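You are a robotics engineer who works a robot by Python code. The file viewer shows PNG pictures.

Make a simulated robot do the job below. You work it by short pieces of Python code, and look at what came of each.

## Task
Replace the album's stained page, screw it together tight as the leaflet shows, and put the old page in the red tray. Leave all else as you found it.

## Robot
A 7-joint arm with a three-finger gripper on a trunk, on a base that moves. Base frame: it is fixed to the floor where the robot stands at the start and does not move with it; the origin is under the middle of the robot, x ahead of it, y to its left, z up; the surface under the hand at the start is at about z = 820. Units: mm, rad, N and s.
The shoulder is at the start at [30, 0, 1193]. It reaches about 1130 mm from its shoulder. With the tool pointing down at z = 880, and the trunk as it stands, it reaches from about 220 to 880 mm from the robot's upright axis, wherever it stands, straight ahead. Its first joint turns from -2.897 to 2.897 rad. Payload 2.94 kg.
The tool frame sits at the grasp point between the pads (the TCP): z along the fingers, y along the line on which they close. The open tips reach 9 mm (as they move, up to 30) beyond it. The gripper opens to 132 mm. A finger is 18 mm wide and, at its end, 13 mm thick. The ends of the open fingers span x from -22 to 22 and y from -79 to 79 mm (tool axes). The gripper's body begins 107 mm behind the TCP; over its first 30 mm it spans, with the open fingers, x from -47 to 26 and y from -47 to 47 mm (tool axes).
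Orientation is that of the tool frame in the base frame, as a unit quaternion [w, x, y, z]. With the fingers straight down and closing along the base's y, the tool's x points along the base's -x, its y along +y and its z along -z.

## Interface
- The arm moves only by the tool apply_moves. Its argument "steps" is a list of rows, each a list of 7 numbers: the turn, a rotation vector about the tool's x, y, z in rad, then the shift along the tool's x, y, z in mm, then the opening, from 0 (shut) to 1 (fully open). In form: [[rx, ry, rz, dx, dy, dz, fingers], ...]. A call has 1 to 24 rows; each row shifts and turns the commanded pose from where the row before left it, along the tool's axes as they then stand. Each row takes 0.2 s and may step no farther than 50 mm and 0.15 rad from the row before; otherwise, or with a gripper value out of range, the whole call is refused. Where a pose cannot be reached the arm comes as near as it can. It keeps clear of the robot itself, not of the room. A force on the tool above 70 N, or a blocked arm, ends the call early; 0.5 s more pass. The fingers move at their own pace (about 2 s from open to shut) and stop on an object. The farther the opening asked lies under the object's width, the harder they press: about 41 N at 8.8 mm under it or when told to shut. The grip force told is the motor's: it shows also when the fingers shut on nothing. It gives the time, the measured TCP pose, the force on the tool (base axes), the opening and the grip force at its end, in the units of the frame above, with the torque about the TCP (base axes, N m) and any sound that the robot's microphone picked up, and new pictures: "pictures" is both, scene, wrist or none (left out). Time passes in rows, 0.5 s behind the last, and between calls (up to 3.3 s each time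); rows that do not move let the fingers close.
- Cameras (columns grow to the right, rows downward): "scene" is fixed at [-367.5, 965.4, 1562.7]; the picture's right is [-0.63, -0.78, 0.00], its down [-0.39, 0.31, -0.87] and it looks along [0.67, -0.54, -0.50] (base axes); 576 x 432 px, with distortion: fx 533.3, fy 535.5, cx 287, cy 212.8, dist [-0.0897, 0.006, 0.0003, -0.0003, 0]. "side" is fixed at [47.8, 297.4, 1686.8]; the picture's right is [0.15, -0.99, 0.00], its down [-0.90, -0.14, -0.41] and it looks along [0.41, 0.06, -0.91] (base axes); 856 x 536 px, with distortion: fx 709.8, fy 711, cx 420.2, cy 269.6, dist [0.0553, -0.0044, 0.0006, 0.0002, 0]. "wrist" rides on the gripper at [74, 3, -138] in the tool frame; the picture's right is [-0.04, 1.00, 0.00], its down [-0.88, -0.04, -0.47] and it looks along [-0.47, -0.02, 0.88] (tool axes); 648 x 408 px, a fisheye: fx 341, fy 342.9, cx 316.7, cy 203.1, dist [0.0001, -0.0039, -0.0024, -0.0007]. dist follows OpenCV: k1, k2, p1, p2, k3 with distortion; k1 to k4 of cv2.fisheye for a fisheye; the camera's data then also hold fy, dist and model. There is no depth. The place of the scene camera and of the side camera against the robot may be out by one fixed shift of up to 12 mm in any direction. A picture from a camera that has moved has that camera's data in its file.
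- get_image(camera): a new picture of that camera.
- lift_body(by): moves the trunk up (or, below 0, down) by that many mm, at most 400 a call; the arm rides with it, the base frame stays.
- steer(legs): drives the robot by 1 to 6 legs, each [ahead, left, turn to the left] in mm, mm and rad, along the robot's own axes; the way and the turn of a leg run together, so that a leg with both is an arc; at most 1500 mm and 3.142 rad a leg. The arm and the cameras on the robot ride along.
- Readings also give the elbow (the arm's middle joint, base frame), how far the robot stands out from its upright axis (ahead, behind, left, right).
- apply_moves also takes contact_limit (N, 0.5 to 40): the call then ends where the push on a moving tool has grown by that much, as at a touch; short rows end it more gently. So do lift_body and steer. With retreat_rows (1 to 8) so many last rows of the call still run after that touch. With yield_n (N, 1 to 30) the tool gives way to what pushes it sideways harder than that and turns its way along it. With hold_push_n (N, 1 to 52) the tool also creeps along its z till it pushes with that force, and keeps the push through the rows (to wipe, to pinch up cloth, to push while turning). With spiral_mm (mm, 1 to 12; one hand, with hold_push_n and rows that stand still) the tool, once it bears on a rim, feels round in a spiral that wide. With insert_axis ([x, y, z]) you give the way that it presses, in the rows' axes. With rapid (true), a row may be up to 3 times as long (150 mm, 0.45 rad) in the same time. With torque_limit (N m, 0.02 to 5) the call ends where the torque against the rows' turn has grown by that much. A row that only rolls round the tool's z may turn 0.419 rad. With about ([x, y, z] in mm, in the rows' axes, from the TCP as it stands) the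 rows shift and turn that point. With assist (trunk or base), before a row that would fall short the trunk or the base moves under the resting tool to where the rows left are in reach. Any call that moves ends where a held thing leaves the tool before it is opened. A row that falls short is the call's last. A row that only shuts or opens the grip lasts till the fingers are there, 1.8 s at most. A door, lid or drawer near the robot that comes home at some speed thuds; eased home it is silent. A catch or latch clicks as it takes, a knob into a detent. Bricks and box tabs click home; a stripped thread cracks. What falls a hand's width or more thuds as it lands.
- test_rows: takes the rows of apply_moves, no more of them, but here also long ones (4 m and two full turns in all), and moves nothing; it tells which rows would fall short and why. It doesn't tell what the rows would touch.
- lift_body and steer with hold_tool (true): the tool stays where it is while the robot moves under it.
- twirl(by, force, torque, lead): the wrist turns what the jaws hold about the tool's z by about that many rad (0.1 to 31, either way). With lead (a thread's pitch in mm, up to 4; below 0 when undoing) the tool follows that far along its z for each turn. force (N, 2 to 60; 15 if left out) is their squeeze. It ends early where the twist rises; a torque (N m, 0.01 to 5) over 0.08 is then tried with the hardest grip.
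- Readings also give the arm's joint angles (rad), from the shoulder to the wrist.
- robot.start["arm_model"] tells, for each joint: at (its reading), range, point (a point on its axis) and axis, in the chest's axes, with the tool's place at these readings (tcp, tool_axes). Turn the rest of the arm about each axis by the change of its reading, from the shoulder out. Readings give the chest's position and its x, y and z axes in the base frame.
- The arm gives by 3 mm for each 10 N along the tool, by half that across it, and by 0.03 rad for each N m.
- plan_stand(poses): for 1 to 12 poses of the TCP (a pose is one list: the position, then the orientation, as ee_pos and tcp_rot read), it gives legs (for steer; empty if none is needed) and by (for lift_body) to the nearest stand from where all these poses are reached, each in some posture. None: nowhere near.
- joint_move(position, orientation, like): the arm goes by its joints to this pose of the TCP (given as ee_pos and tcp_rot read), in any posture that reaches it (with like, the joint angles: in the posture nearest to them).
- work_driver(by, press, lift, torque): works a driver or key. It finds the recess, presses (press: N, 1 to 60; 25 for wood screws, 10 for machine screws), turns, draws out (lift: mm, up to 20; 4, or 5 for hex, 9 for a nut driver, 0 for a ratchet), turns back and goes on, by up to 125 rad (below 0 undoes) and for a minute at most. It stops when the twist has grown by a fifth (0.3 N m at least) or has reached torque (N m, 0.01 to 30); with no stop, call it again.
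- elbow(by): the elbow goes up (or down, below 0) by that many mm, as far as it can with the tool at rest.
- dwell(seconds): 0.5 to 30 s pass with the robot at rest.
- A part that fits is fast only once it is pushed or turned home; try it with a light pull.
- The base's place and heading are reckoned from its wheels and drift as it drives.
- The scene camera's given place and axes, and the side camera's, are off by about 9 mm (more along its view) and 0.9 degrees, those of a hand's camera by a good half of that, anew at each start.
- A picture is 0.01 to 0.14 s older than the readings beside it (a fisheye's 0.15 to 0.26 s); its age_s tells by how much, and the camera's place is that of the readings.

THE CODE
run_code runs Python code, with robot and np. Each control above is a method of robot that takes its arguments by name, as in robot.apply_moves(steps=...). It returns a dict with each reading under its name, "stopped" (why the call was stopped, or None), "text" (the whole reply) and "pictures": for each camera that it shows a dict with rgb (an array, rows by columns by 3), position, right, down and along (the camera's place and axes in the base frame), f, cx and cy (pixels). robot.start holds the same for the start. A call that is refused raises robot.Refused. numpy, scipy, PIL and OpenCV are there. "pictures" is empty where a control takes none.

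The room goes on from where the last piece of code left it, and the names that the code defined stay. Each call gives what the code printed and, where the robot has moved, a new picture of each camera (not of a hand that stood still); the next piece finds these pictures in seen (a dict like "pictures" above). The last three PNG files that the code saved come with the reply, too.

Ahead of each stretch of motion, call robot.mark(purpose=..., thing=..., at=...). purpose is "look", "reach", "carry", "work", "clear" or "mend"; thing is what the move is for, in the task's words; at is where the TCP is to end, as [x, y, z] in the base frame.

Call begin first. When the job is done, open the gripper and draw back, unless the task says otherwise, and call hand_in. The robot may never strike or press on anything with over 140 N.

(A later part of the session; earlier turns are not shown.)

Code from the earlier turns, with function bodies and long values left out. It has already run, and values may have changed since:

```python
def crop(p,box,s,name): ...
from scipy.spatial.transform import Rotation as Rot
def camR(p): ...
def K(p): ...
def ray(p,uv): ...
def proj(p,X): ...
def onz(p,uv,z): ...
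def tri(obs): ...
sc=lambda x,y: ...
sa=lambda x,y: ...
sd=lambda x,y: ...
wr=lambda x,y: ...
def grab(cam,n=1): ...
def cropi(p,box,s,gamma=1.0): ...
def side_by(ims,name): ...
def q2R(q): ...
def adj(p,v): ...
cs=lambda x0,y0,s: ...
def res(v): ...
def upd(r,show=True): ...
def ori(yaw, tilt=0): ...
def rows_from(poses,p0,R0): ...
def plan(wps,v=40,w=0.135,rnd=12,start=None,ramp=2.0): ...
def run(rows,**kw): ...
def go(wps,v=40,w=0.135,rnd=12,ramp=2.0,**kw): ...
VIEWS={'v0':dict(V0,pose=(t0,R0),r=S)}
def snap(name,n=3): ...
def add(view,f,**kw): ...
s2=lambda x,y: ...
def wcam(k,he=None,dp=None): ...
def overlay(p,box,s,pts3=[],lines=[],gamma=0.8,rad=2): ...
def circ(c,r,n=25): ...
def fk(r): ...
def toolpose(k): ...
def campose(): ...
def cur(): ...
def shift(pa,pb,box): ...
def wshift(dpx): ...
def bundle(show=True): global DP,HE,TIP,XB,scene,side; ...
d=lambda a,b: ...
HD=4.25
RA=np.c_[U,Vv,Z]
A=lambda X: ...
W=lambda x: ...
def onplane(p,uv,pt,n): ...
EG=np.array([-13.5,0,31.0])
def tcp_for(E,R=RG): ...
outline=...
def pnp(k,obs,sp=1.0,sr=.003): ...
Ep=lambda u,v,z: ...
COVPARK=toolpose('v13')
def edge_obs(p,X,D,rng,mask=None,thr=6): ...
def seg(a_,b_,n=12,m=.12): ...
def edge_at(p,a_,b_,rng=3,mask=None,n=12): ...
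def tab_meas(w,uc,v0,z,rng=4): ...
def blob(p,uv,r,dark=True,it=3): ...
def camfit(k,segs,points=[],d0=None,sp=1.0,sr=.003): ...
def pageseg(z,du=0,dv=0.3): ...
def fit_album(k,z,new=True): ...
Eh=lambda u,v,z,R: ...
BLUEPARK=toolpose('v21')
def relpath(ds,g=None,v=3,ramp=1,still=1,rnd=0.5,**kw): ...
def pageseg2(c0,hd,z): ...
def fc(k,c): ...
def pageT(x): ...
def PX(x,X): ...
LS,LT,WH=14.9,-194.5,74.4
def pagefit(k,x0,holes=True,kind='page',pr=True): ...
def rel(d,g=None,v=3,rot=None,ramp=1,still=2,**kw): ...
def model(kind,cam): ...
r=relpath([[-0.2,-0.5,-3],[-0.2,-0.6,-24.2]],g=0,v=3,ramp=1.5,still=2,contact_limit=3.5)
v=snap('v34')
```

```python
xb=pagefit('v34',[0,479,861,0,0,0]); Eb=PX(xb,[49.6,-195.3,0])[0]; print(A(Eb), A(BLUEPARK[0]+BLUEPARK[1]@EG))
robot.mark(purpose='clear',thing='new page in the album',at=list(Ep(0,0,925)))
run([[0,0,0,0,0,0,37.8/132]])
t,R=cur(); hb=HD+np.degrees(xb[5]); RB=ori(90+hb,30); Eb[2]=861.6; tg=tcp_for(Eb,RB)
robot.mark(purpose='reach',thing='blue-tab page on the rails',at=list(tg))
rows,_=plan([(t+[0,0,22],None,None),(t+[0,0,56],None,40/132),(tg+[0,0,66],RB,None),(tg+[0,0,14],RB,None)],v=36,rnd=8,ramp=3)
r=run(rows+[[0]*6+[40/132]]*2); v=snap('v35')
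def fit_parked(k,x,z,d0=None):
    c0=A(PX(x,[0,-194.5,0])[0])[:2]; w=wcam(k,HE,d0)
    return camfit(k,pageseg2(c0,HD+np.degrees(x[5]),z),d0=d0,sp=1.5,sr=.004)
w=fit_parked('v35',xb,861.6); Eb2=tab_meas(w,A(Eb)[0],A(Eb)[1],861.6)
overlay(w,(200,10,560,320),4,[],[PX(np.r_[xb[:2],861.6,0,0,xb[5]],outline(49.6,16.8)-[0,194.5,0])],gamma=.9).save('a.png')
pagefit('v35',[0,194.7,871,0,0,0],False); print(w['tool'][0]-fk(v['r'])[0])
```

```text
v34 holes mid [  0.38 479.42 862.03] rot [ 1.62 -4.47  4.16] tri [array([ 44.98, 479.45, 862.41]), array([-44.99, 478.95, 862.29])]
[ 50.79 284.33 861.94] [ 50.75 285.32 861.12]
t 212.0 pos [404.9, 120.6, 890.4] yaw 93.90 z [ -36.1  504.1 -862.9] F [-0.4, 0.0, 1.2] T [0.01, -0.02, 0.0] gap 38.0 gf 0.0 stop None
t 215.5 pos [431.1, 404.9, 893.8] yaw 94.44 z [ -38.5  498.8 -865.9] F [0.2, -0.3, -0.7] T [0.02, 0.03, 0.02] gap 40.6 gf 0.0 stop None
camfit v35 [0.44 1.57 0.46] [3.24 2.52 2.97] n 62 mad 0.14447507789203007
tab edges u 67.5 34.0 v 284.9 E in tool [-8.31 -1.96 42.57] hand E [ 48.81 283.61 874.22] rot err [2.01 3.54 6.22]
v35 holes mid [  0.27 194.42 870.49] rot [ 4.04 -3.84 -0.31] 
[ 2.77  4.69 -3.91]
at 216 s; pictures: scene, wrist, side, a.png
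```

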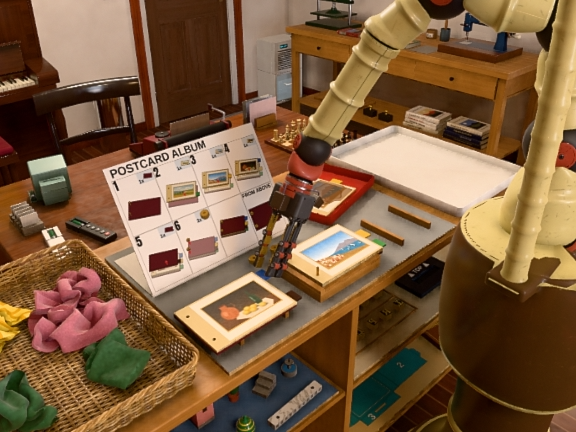

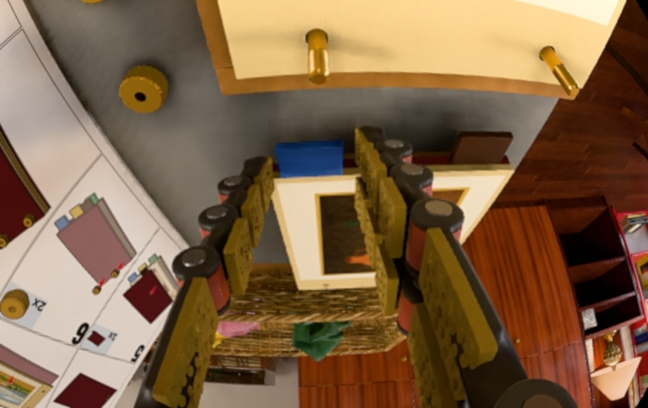

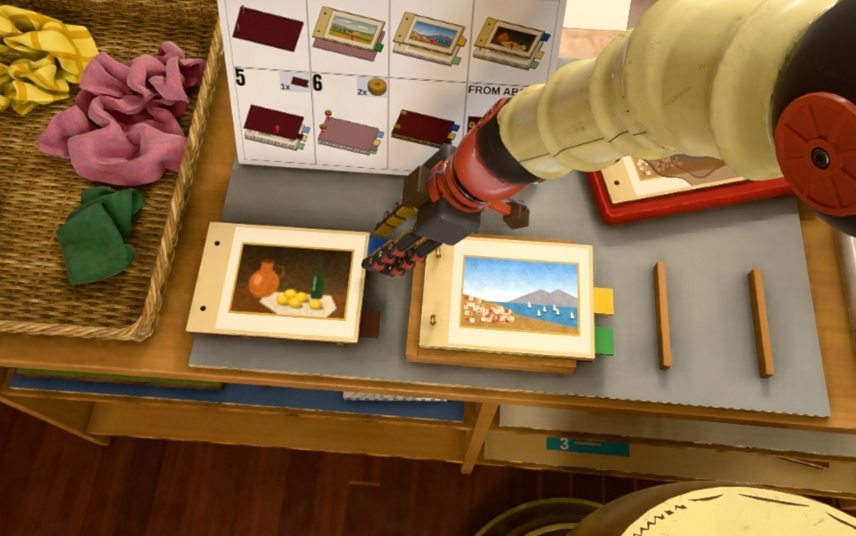

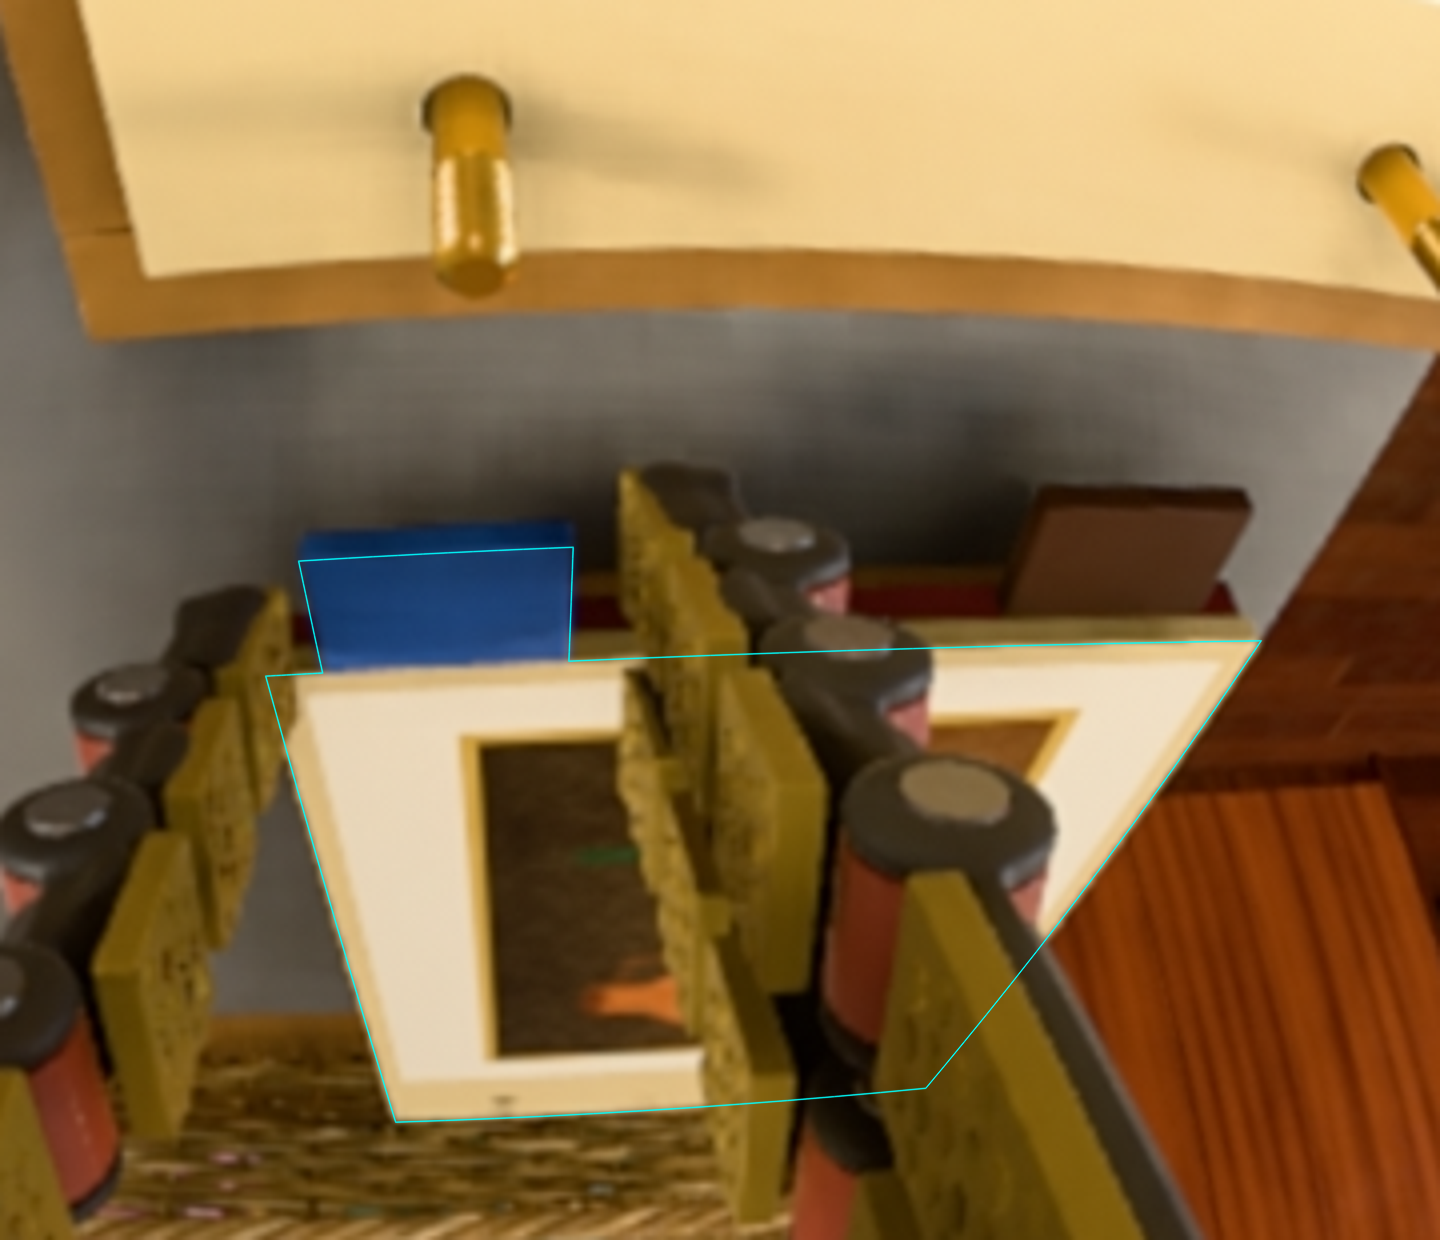

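```python
r=relpath([[1.8,1.3,-12.5]],v=4,ramp=1.5,still=2,contact_limit=2.5)
v=snap('v36'); w=fit_parked('v36',xb,861.6,DP['v35']*.6); Eb2=tab_meas(w,50.8,284.9,861.6,3); t,R=w['tool']; e=R.T@(Eb2-t)
if r['stopped'] is None and abs(e[2]-31)<1.6 and abs(e[1])<2.2 and abs(e[0]+13.2)<2:
    r=run([[0,0,0,0,e[1]*.8,max(0,e[2]-31.1),40/132],[0]*7,[0]*7]); print(r.get('mean force'))
    v=snap('v37')
    if r['finger_gap']>30 and np.linalg.norm(r['force'])<5:
        robot.mark(purpose='carry',thing='blue-tab page: back onto the two posts',at=list(Ep(49.5,0,876.3)))
        t,R=cur(); R2=Rot.from_rotvec(RA@[0.003,0,-0.004]).as_matrix()@R
        rows,_=plan([(t+[0,0,66],None,0),(Eh(49.6,-1,926,R2),R2,0),(Eh(49.6,-1,904,R2),R2,0)],v=26,rnd=8,ramp=3)
        r=run(rows+[[0]*7]*2); v=snap('v38'); x=pagefit('v38',[0,194.7,903,0,0,0])
        side_by([cropi(v['side'],(400,215,480,370),6,1),cropi(v['scene'],(265,205,395,305),8,1)],'b.png')
```

```text
t 217.1 pos [434.0, 406.8, 882.3] yaw 94.42 z [ -37.2  500.  -865.2] F [-0.1, 0.0, -0.6] T [0.0, -0.01, 0.02] gap 40.6 gf 0.0 stop None
camfit v36 [0.15 0.23 0.1 ] [2.58 1.81 2.65] n 66 mad 0.1138561694829568
tab edges u 67.6 34.2 v 285.1 E in tool [-13.36   1.07  31.28] hand E [ 51.99 285.08 861.91] rot err [1.75 2.8  5.76]
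t 218.6 pos [433.5, 407.9, 883.4] yaw 94.49 z [ -41.2  496.3 -867.2] F [0.6, 0.2, 0.4] T [0.03, -0.04, -0.03] gap 33.5 gf 40.8 stop None
[0.09, 0.17, 0.18]
t 222.8 pos [453.8, 121.7, 921.5] yaw 94.31 z [ -39.2  500.  -865.1] F [0.4, 0.4, -0.6] T [-0.12, -0.06, -0.03] gap 33.5 gf 40.9 stop None
v38 holes mid [ -1.26 193.99 901.65] rot [ 4.44 -5.06  4.52] tri [array([ 43.21, 193.97, 902.23]), array([-46.12, 193.74, 901.59])]
at 223 s; pictures: scene, wrist, side, b.png
```

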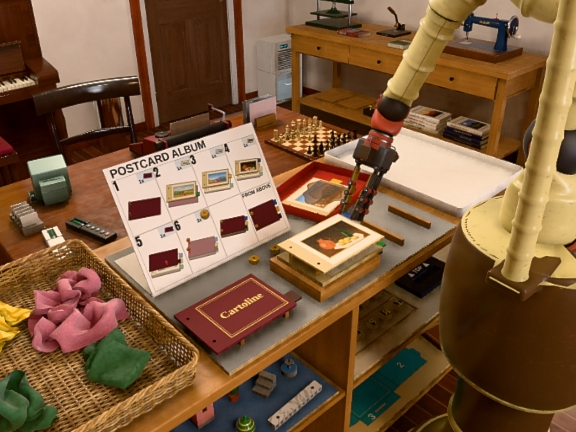

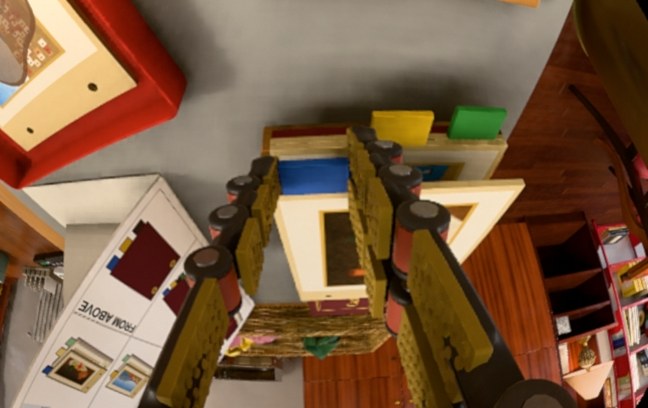

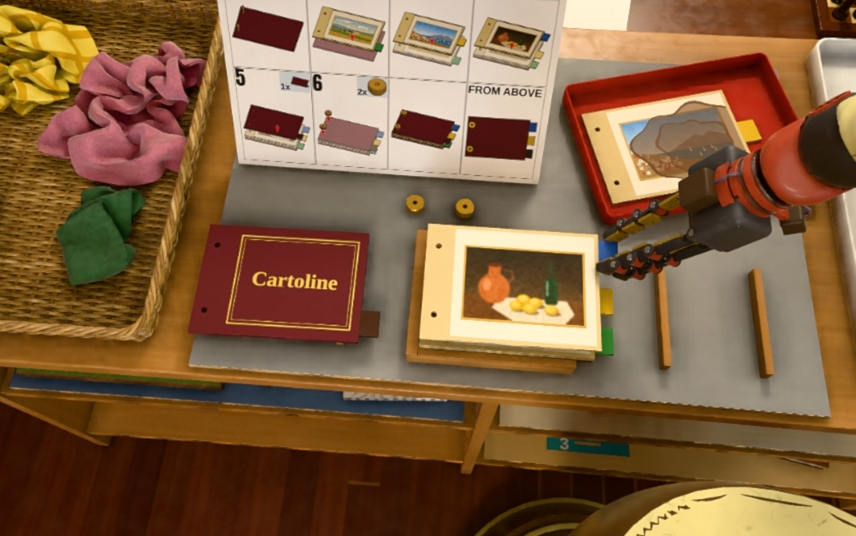

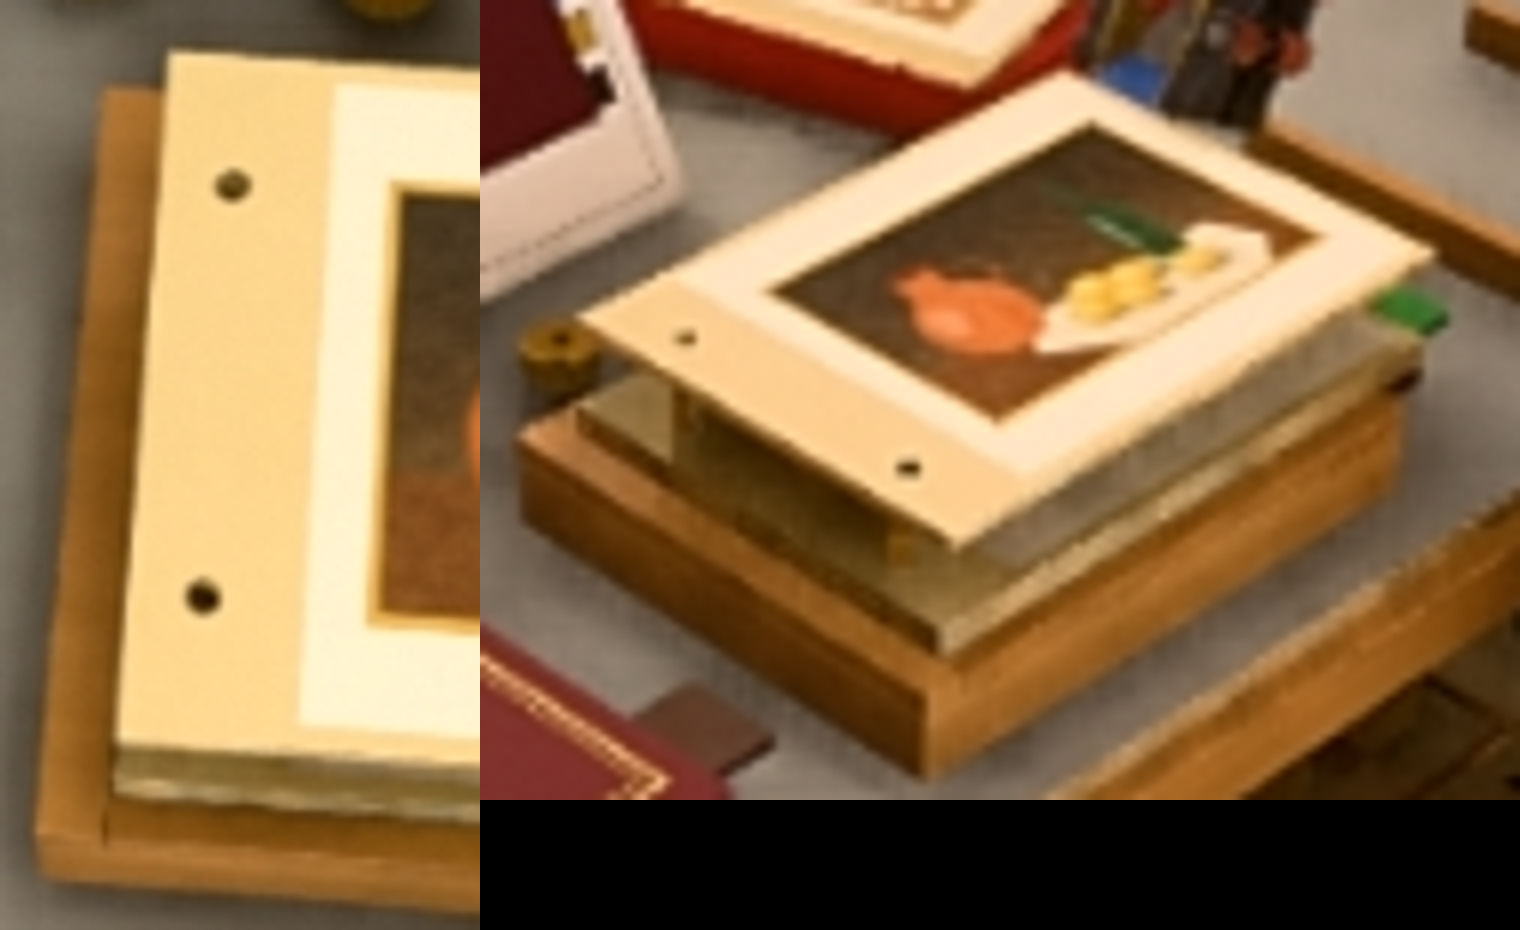

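```python
r=rel([0.7,0.35,-2.0],rot=[0,0,-0.0025],v=2)
v=snap('v39'); x=pagefit('v39',[0,194.7,899.5,0,0,0])
er=np.array([0.1,194.55])-x[:2]
if np.linalg.norm(er)<0.9 and abs(x[5])<.008:
    r=relpath([[er[0]*.7,er[1]*.7,-1],[er[0]*.7,er[1]*.7,894-x[2]]],g=0,v=1.5,still=2,contact_limit=3); print(r.get('mean force'))
    v=snap('v40'); x=pagefit('v40',[0,194.7,894,0,0,0],False)
side_by([cropi(v['side'],(400,215,480,370),6,1),cropi(v['scene'],(265,205,395,305),8,1)],'b.png')
```

```text
t 223.7 pos [451.9, 122.8, 919.9] yaw 93.99 z [ -32.7  503.  -863.7] F [-1.0, -0.3, -1.2] T [-0.13, -0.01, 0.01] gap 33.5 gf 41.1 stop None
mean F [0.26, -0.13, -0.66]
v39 holes mid [  0.34 195.72 899.28] rot [  5.06 -11.4   -3.41] tri [array([ 45.15, 195.52, 899.81]), array([-44.91, 195.71, 899.66])]
at 224 s; pictures: scene, wrist, side, b.png
```

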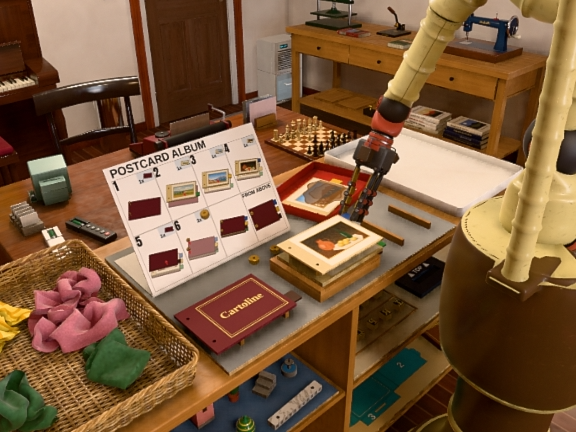

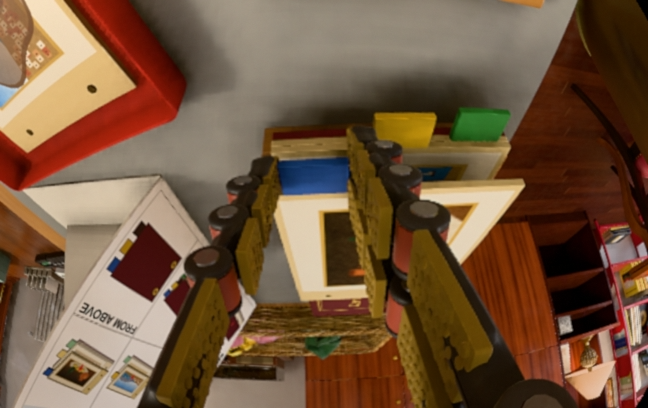

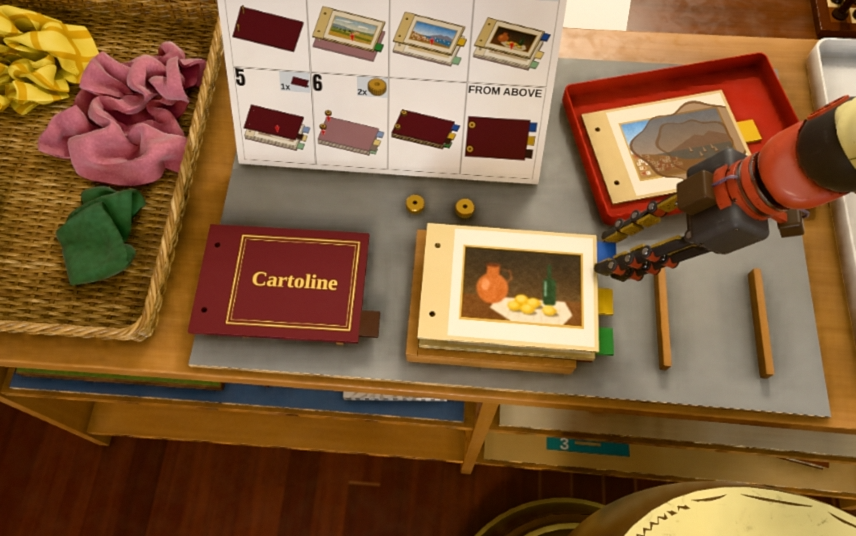

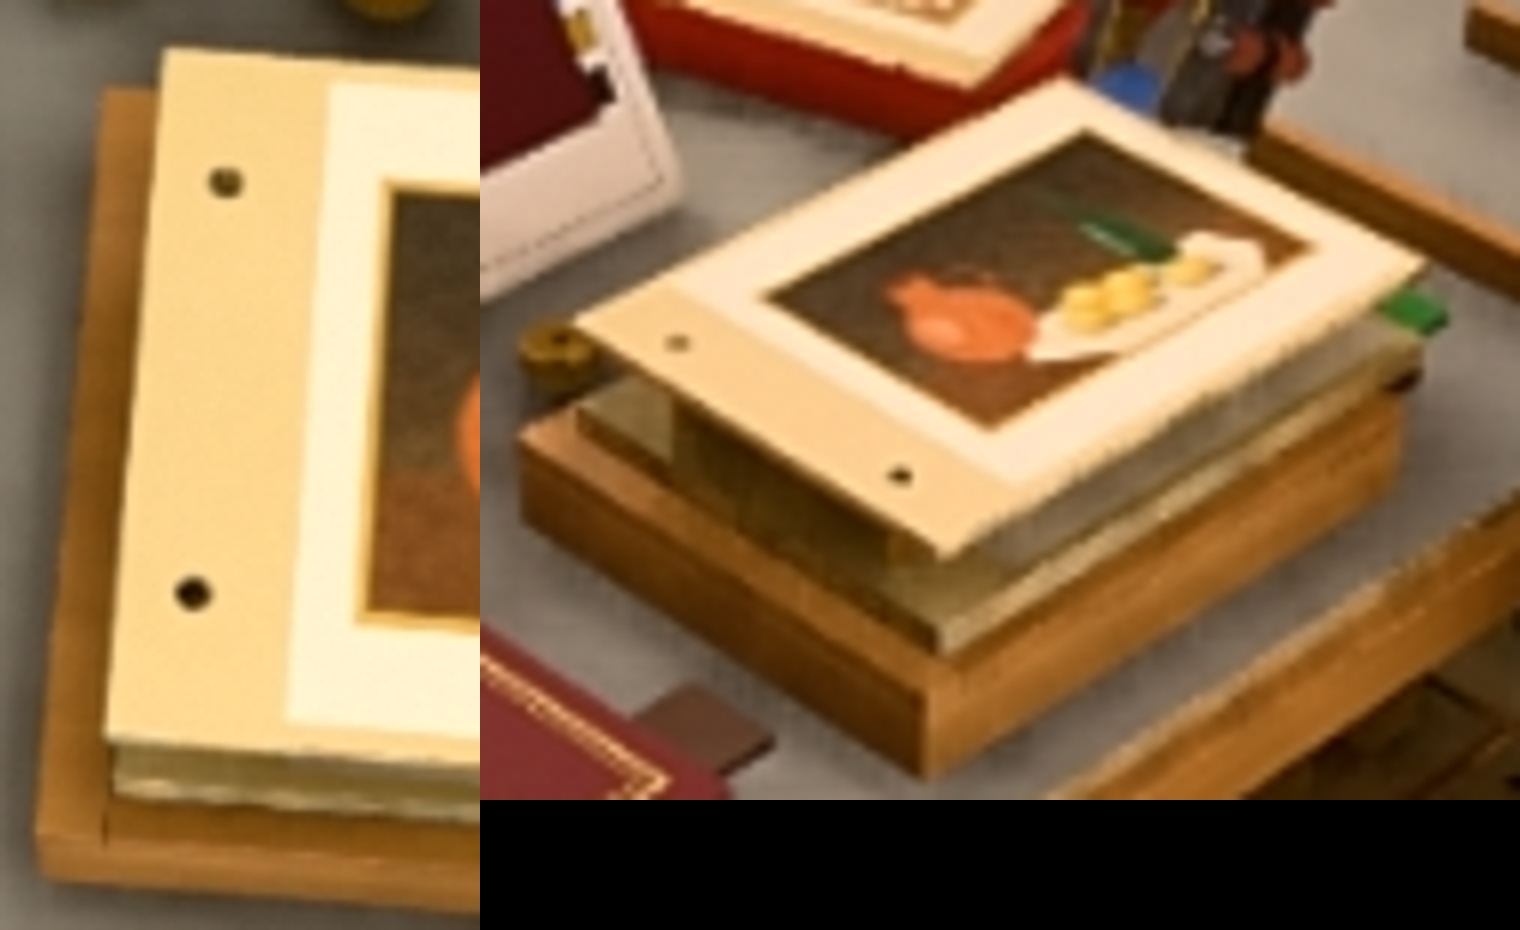

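```python
r=relpath([[-0.1,-1.1,-0.6],[-0.1,-1.1,-5.6]],g=0,v=1.2,still=2,rnd=.2,contact_limit=3); print(r.get('mean force'))
v=snap('v40'); x=pagefit('v40',[0,194.7,894,0,0,0],False)
side_by([cropi(v['side'],(400,215,480,370),6,1),cropi(v['scene'],(265,205,395,305),8,1)],'b.png')
```

```text
t 225.7 pos [453.5, 121.6, 914.2] yaw 93.99 z [ -32.7  503.  -863.7] F [0.1, -0.3, -1.1] T [-0.1, -0.08, 0.0] gap 33.5 gf 41.2 stop None
[-0.21, 0.22, -1.31]
v40 holes mid [  1.21 194.47 893.6 ] rot [ 2.71 -3.31 -5.46]
at 226 s; pictures: scene, wrist, side, b.png
```

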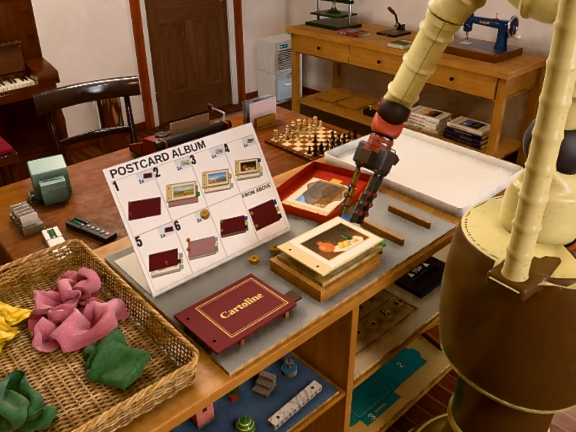

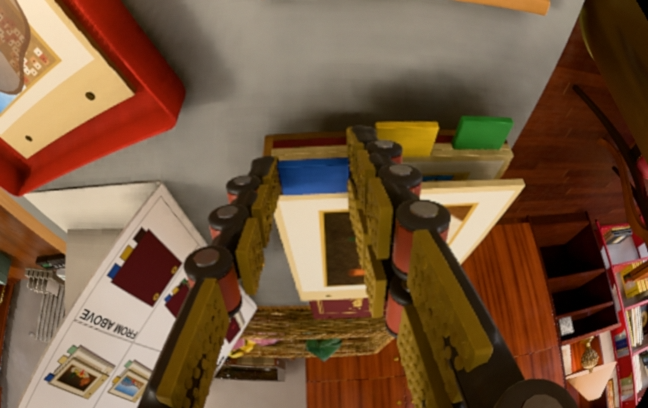

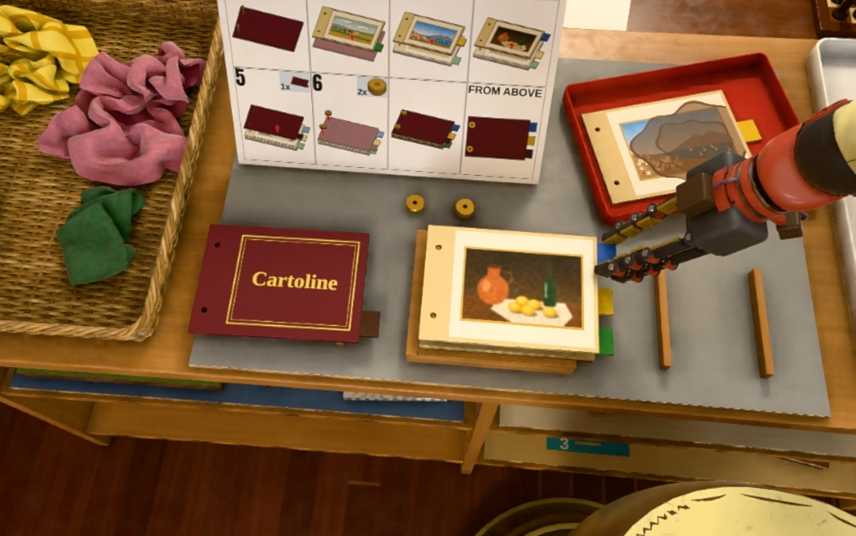

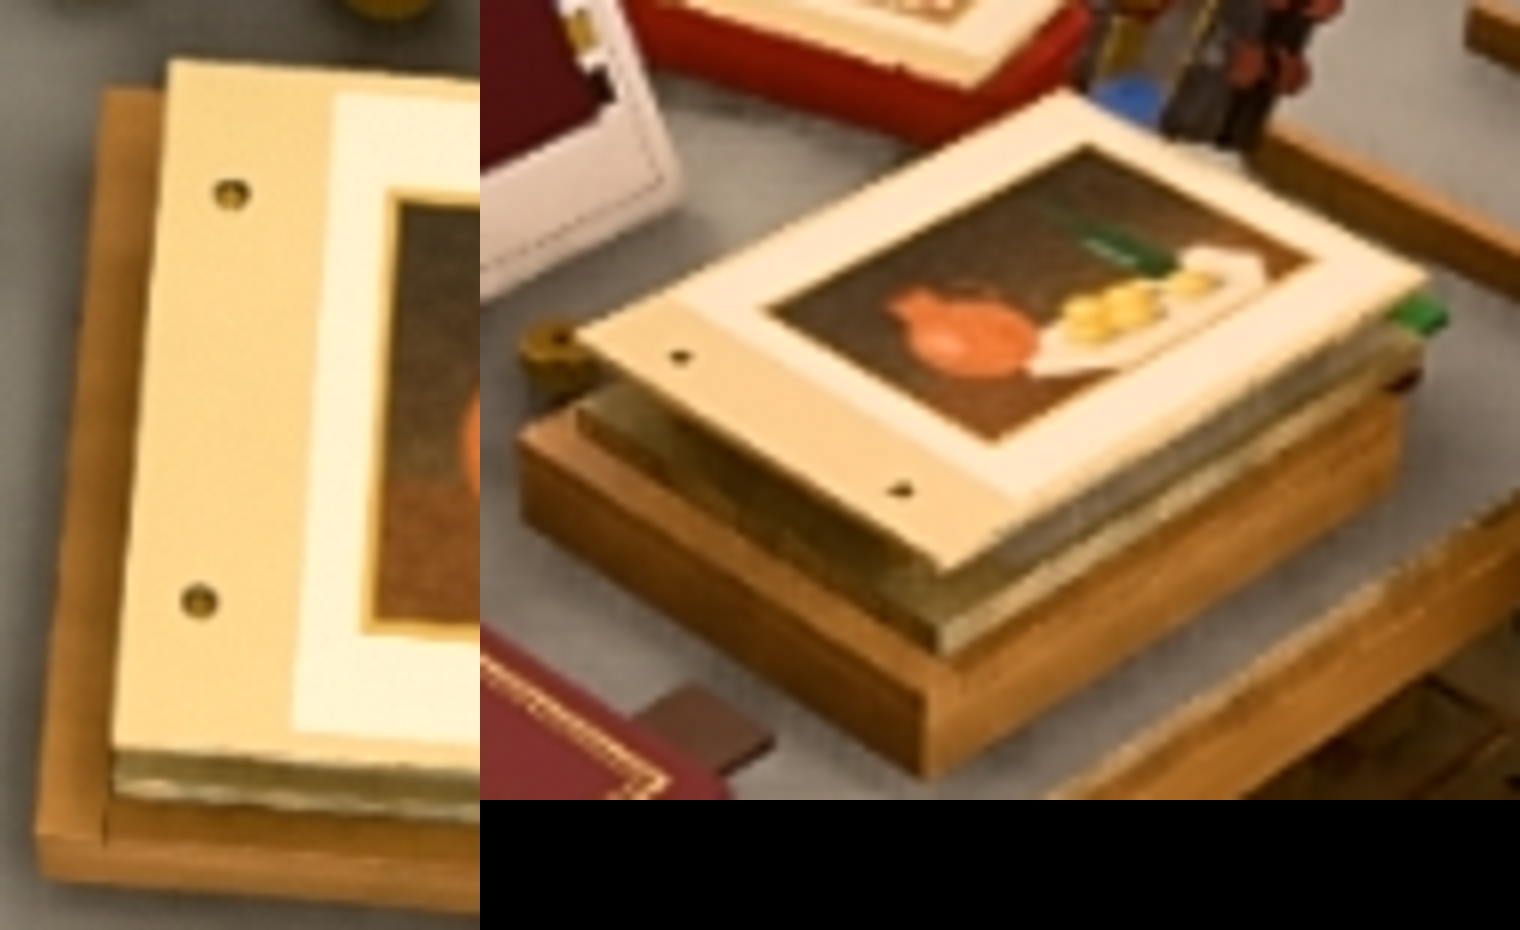

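```python
r=rel([0,0,-18.2],rot=[0,0,0.003],g=0,v=3,ramp=1.5,contact_limit=3.5)
v=snap('v41'); x=pagefit('v41',[0,194.7,876,0,0,0],False)
side_by([cropi(v['side'],(400,215,480,370),6,1),cropi(v['scene'],(265,205,395,305),8,1)],'b.png')
xc=pagefit('v41',[0,479.5,856.5,0,0,0]); print(A(PX(xc,[-50,-194.7,0])[0]),A(COVPARK[0]+COVPARK[1]@EG))
pagefit('v11',[0,194.7,882,0,0,0],False); pagefit('v12',[0,194.7,903,0,0,0])
```

```text
t 227.9 pos [453.7, 122.0, 896.5] yaw 94.05 z [ -36.8  501.7 -864.3] F [-0.6, -1.0, 0.7] T [-0.14, 0.1, 0.05] gap 33.5 gf 40.9 stop None
mean F [-0.63, -0.06, 0.55]
v41 holes mid [  0.72 194.48 876.38] rot [ 6.95 -3.83 -3.51] 
v41 holes mid [  0.22 479.68 857.19] rot [ 4.36 -2.41 12.85] tri [array([ 45.  , 480.28, 857.2 ]), array([-44.85, 479.2 , 857.34])]
[-47.28 284.35 856.22] [-50.53 285.4  856.67]
v11 holes mid [ -0.39 195.19 883.2 ] rot [ 6.79  0.5  -0.45] 
v12 holes mid [  0.02 195.06 903.13] rot [ 0.09 -0.52 -1.33] tri [array([ 45.99, 194.41, 902.31]), array([-44.7 , 194.77, 903.07])]
at 228 s; pictures: scene, wrist, side, b.png
```

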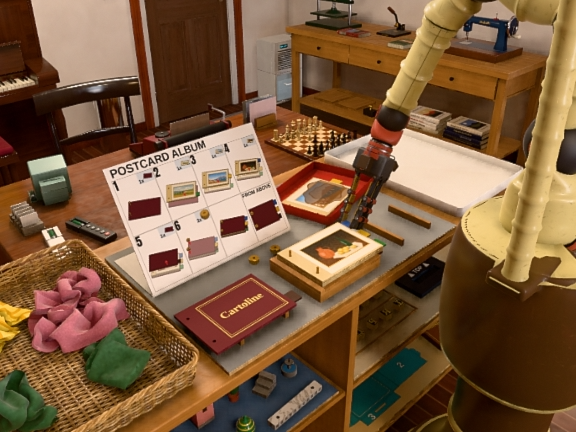

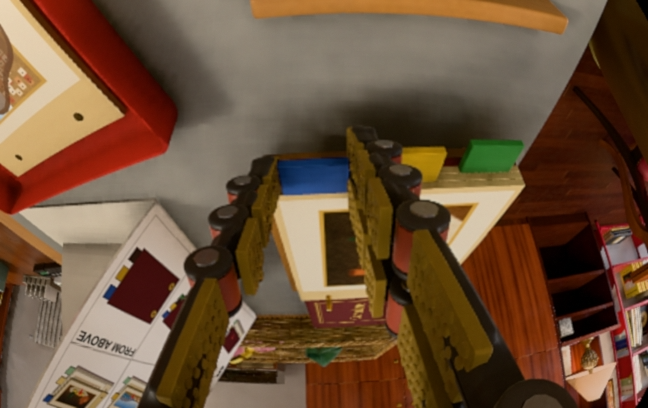

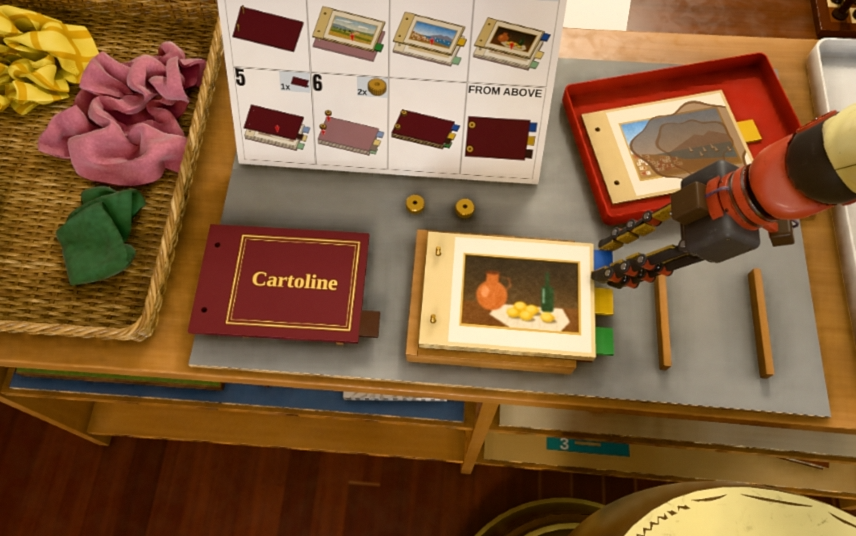

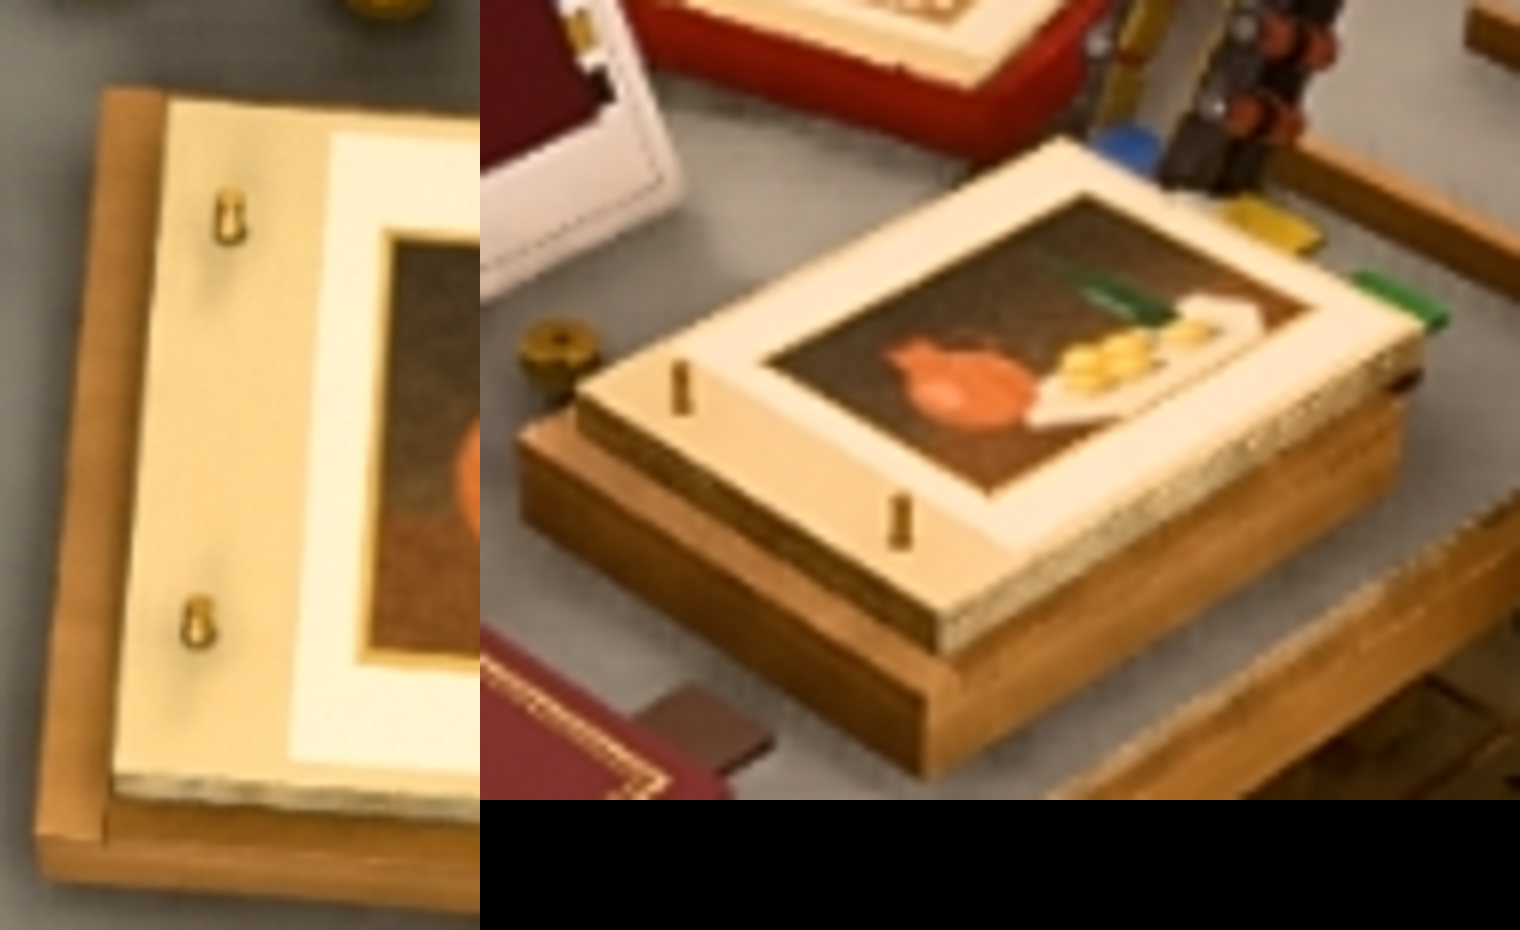

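```python
robot.mark(purpose='clear',thing='blue-tab page in the album',at=list(Ep(49.5,0,925)))
run([[0,0,0,0,0,0,37.8/132]])
t,R=cur(); RB=ori(90+HD+np.degrees(.010),30); Ec=W([-48.3,284.6,856.8]); tg=tcp_for(Ec,RB)
robot.mark(purpose='reach',thing='album cover on the rails',at=list(tg))
rows,_=plan([(t+[0,0,22],None,None),(t+[0,0,51],None,40/132),(tg+[0,0,71],RB,None),(tg+[0,0,14],RB,None)],v=36,rnd=8,ramp=3)
r=run(rows+[[0]*6+[40/132]]*2); v=snap('v42')
w=fit_parked('v42',xc,856.8); Ec2=tab_meas(w,-47.8,284.4,856.8)
overlay(w,(80,10,440,320),4,[],[PX(np.r_[xc[:2],856.8,0,0,xc[5]],outline(-50,16.8)-[0,194.5,0])],gamma=.7).save('a.png')
print(w['tool'][0]-fk(v['r'])[0])
```

```text
t 228.9 pos [452.7, 121.6, 896.5] yaw 93.90 z [ -36.1  501.8 -864.3] F [-0.1, 0.2, 0.2] T [0.0, 0.0, 0.01] gap 37.8 gf 0.0 stop None
t 232.4 pos [334.0, 397.8, 887.2] yaw 94.69 z [ -35.8  497.6 -866.6] F [0.0, -0.5, -0.2] T [-0.01, 0.0, 0.01] gap 41.0 gf 0.1 stop None
camfit v42 [-0.97  0.12  0.65] [-5.97 -1.69  2.01] n 67 mad 0.24019363209529554
tab edges u -30.1 -64.1 v 284.4 E in tool [-9.55 -1.87 42.68] hand E [-48.97 282.01 868.9 ] rot err [-7.25 -5.28 13.04]
[ 3.3   2.62 -1.97]
at 232 s; pictures: scene, wrist, side, a.png
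```

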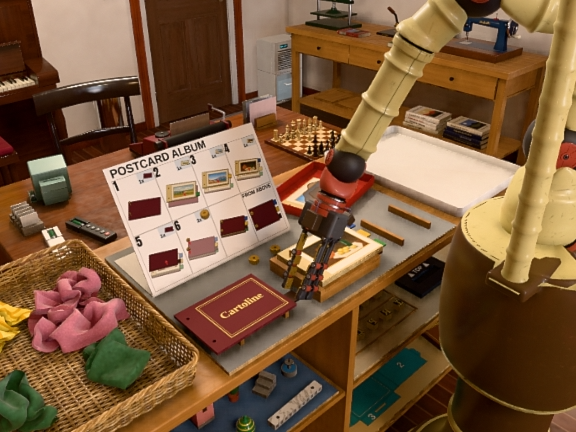

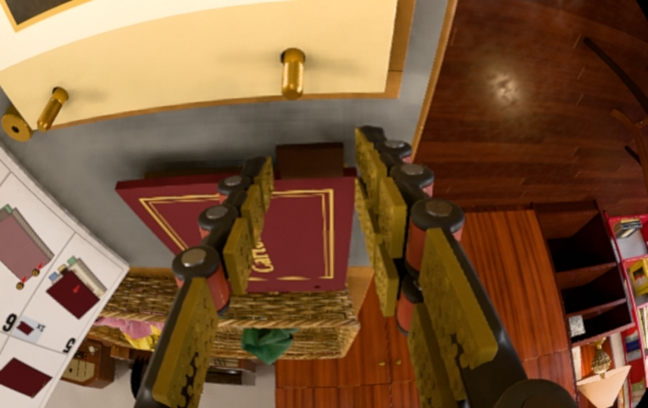

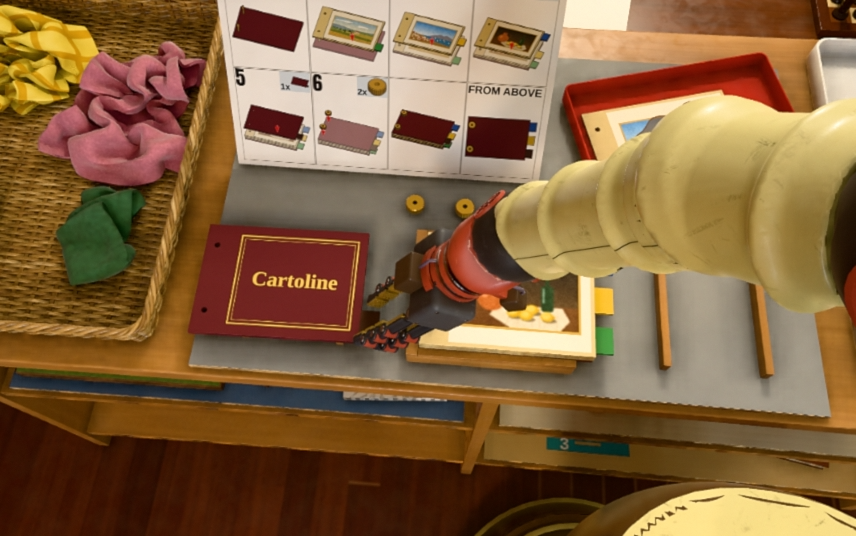

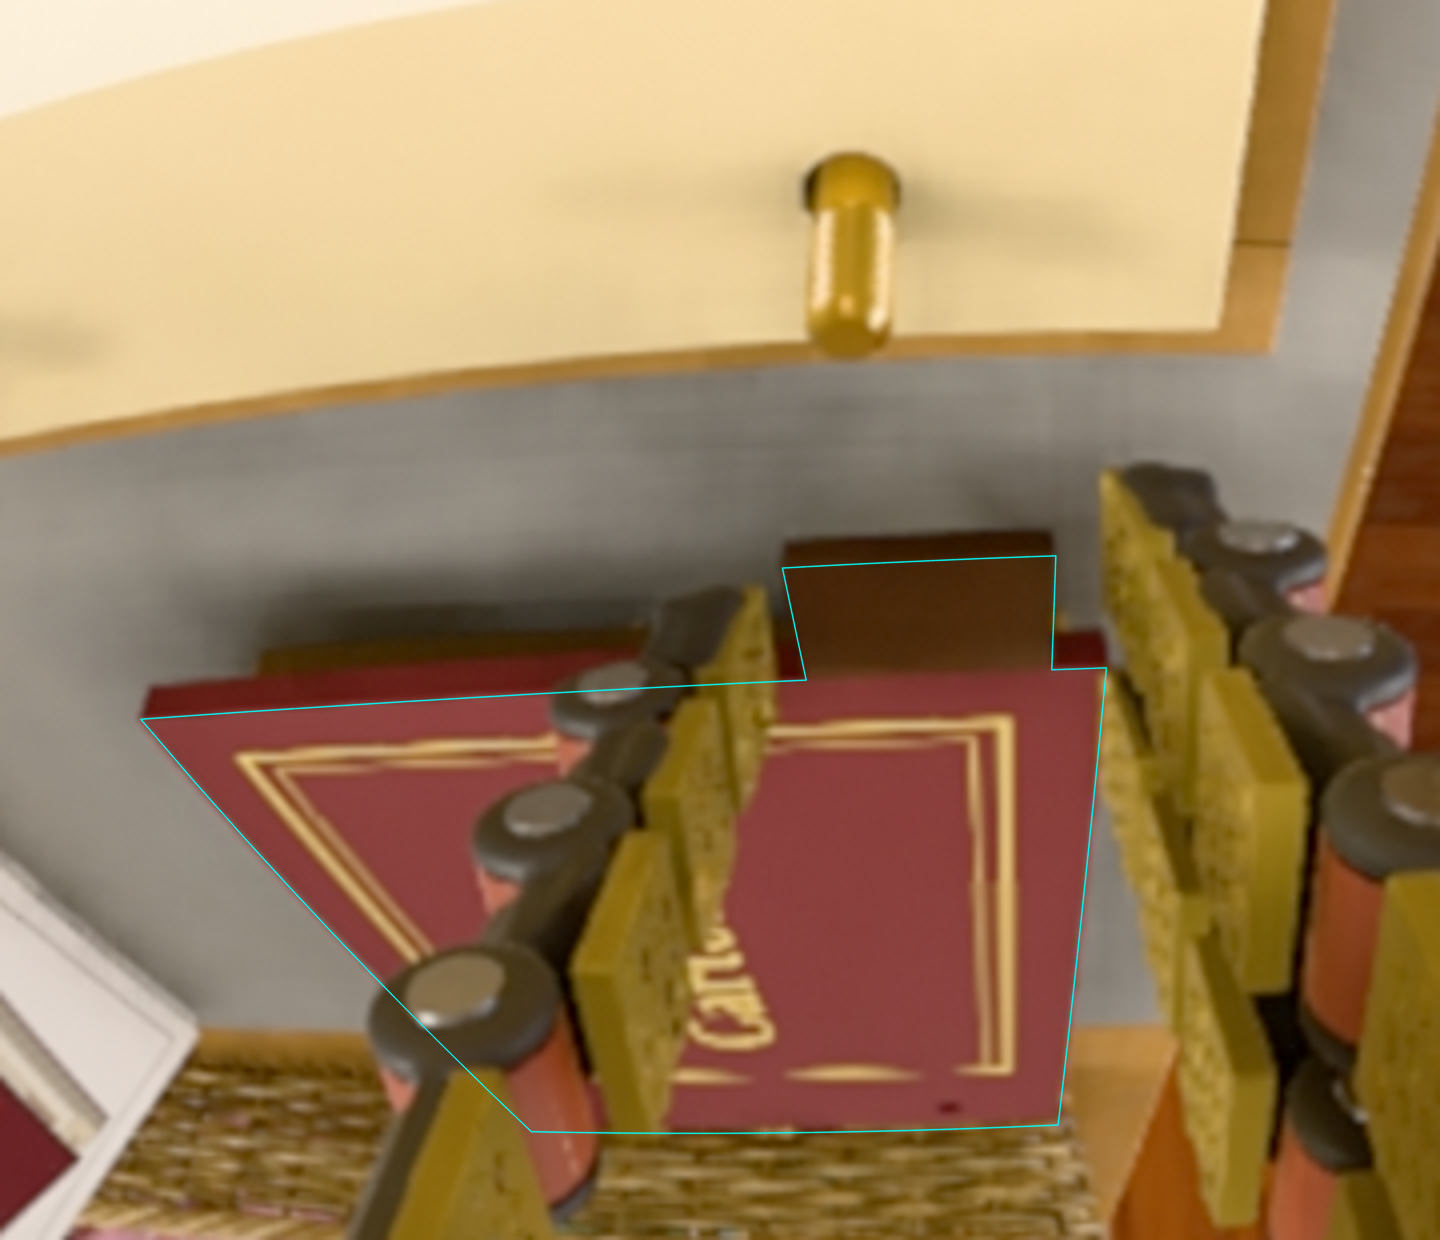

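```python
r=relpath([[1.3,1.7,-12.0]],v=4,ramp=1.5,still=2,contact_limit=2.5)
v=snap('v43'); w=fit_parked('v43',xc,856.8,DP['v42']*.5); Ec2=tab_meas(w,-47.2,284.4,856.8,3); t,R=w['tool']; e=R.T@(Ec2-t)
side_by([cropi(VIEWS[k]['wrist'],(200,110,400,320),3.9,0.6) for k in('v10','v43')],'a.png')
if r['stopped'] is None and -0.8<e[2]-31<1.6 and abs(e[1])<2.2 and abs(e[0]+13.2)<2:
    r=run([[0,0,0,0,e[1]*.8,max(0,e[2]-31.1),40/132],[0]*7,[0]*7]); print(r.get('mean force'))
    v=snap('v44')
    if r['finger_gap']>30 and np.linalg.norm(r['force'])<5:
        robot.mark(purpose='carry',thing='album cover: back onto the two posts',at=list(Ep(-50,0,882.3)))
        t,R=cur(); R2=Rot.from_rotvec(RA@[0.004,0,-0.012]).as_matrix()@R
        rows,_=plan([(t+[0,0,71],None,0),(Eh(-50,-0.3,928,R2),R2,0),(Eh(-50,-0.3,906,R2),R2,0)],v=26,rnd=8,ramp=3)
        r=run(rows+[[0]*7]*2); v=snap('v45'); x=pagefit('v45',[0,194.7,904,0,0,0])
        side_by([cropi(v['side'],(400,215,480,370),6,.7),cropi(v['scene'],(265,205,395,305),8,.7)],'b.png')
```

```text
t 234.0 pos [335.0, 401.2, 875.4] yaw 94.87 z [ -38.   498.7 -866. ] F [-0.2, 0.5, -0.3] T [0.01, 0.0, 0.02] gap 41.0 gf 0.0 stop None
camfit v43 [-0.98 -2.01  0.3 ] [-4.6  -4.88  0.22] n 66 mad 0.21083677781499896
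tab edges u -30.4 -64.1 v 284.3 E in tool [-14.23   0.39  31.15] hand E [-46.84 283.62 856.57] rot err [-5.56 -8.14 10.93]
t 235.3 pos [335.8, 400.9, 876.9] yaw 95.13 z [ -40.4  497.6 -866.5] F [-0.4, 0.6, 0.4] T [-0.03, 0.0, 0.02] gap 33.4 gf 40.7 stop None
[-0.13, 0.59, 0.43]
t 239.4 pos [353.3, 115.3, 924.4] yaw 94.18 z [ -31.   500.3 -865.3] F [-0.3, 0.5, -1.8] T [-0.14, 0.04, -0.02] gap 33.4 gf 41.0 stop None
v45 holes mid [ -0.5  193.42 905.78] rot [ 7.87 -0.54  1.36] tri [array([ 45.68, 192.71, 904.49]), array([-45.14, 193.08, 905.38])]
at 239 s; pictures: scene, wrist, side, a.png, b.png
```

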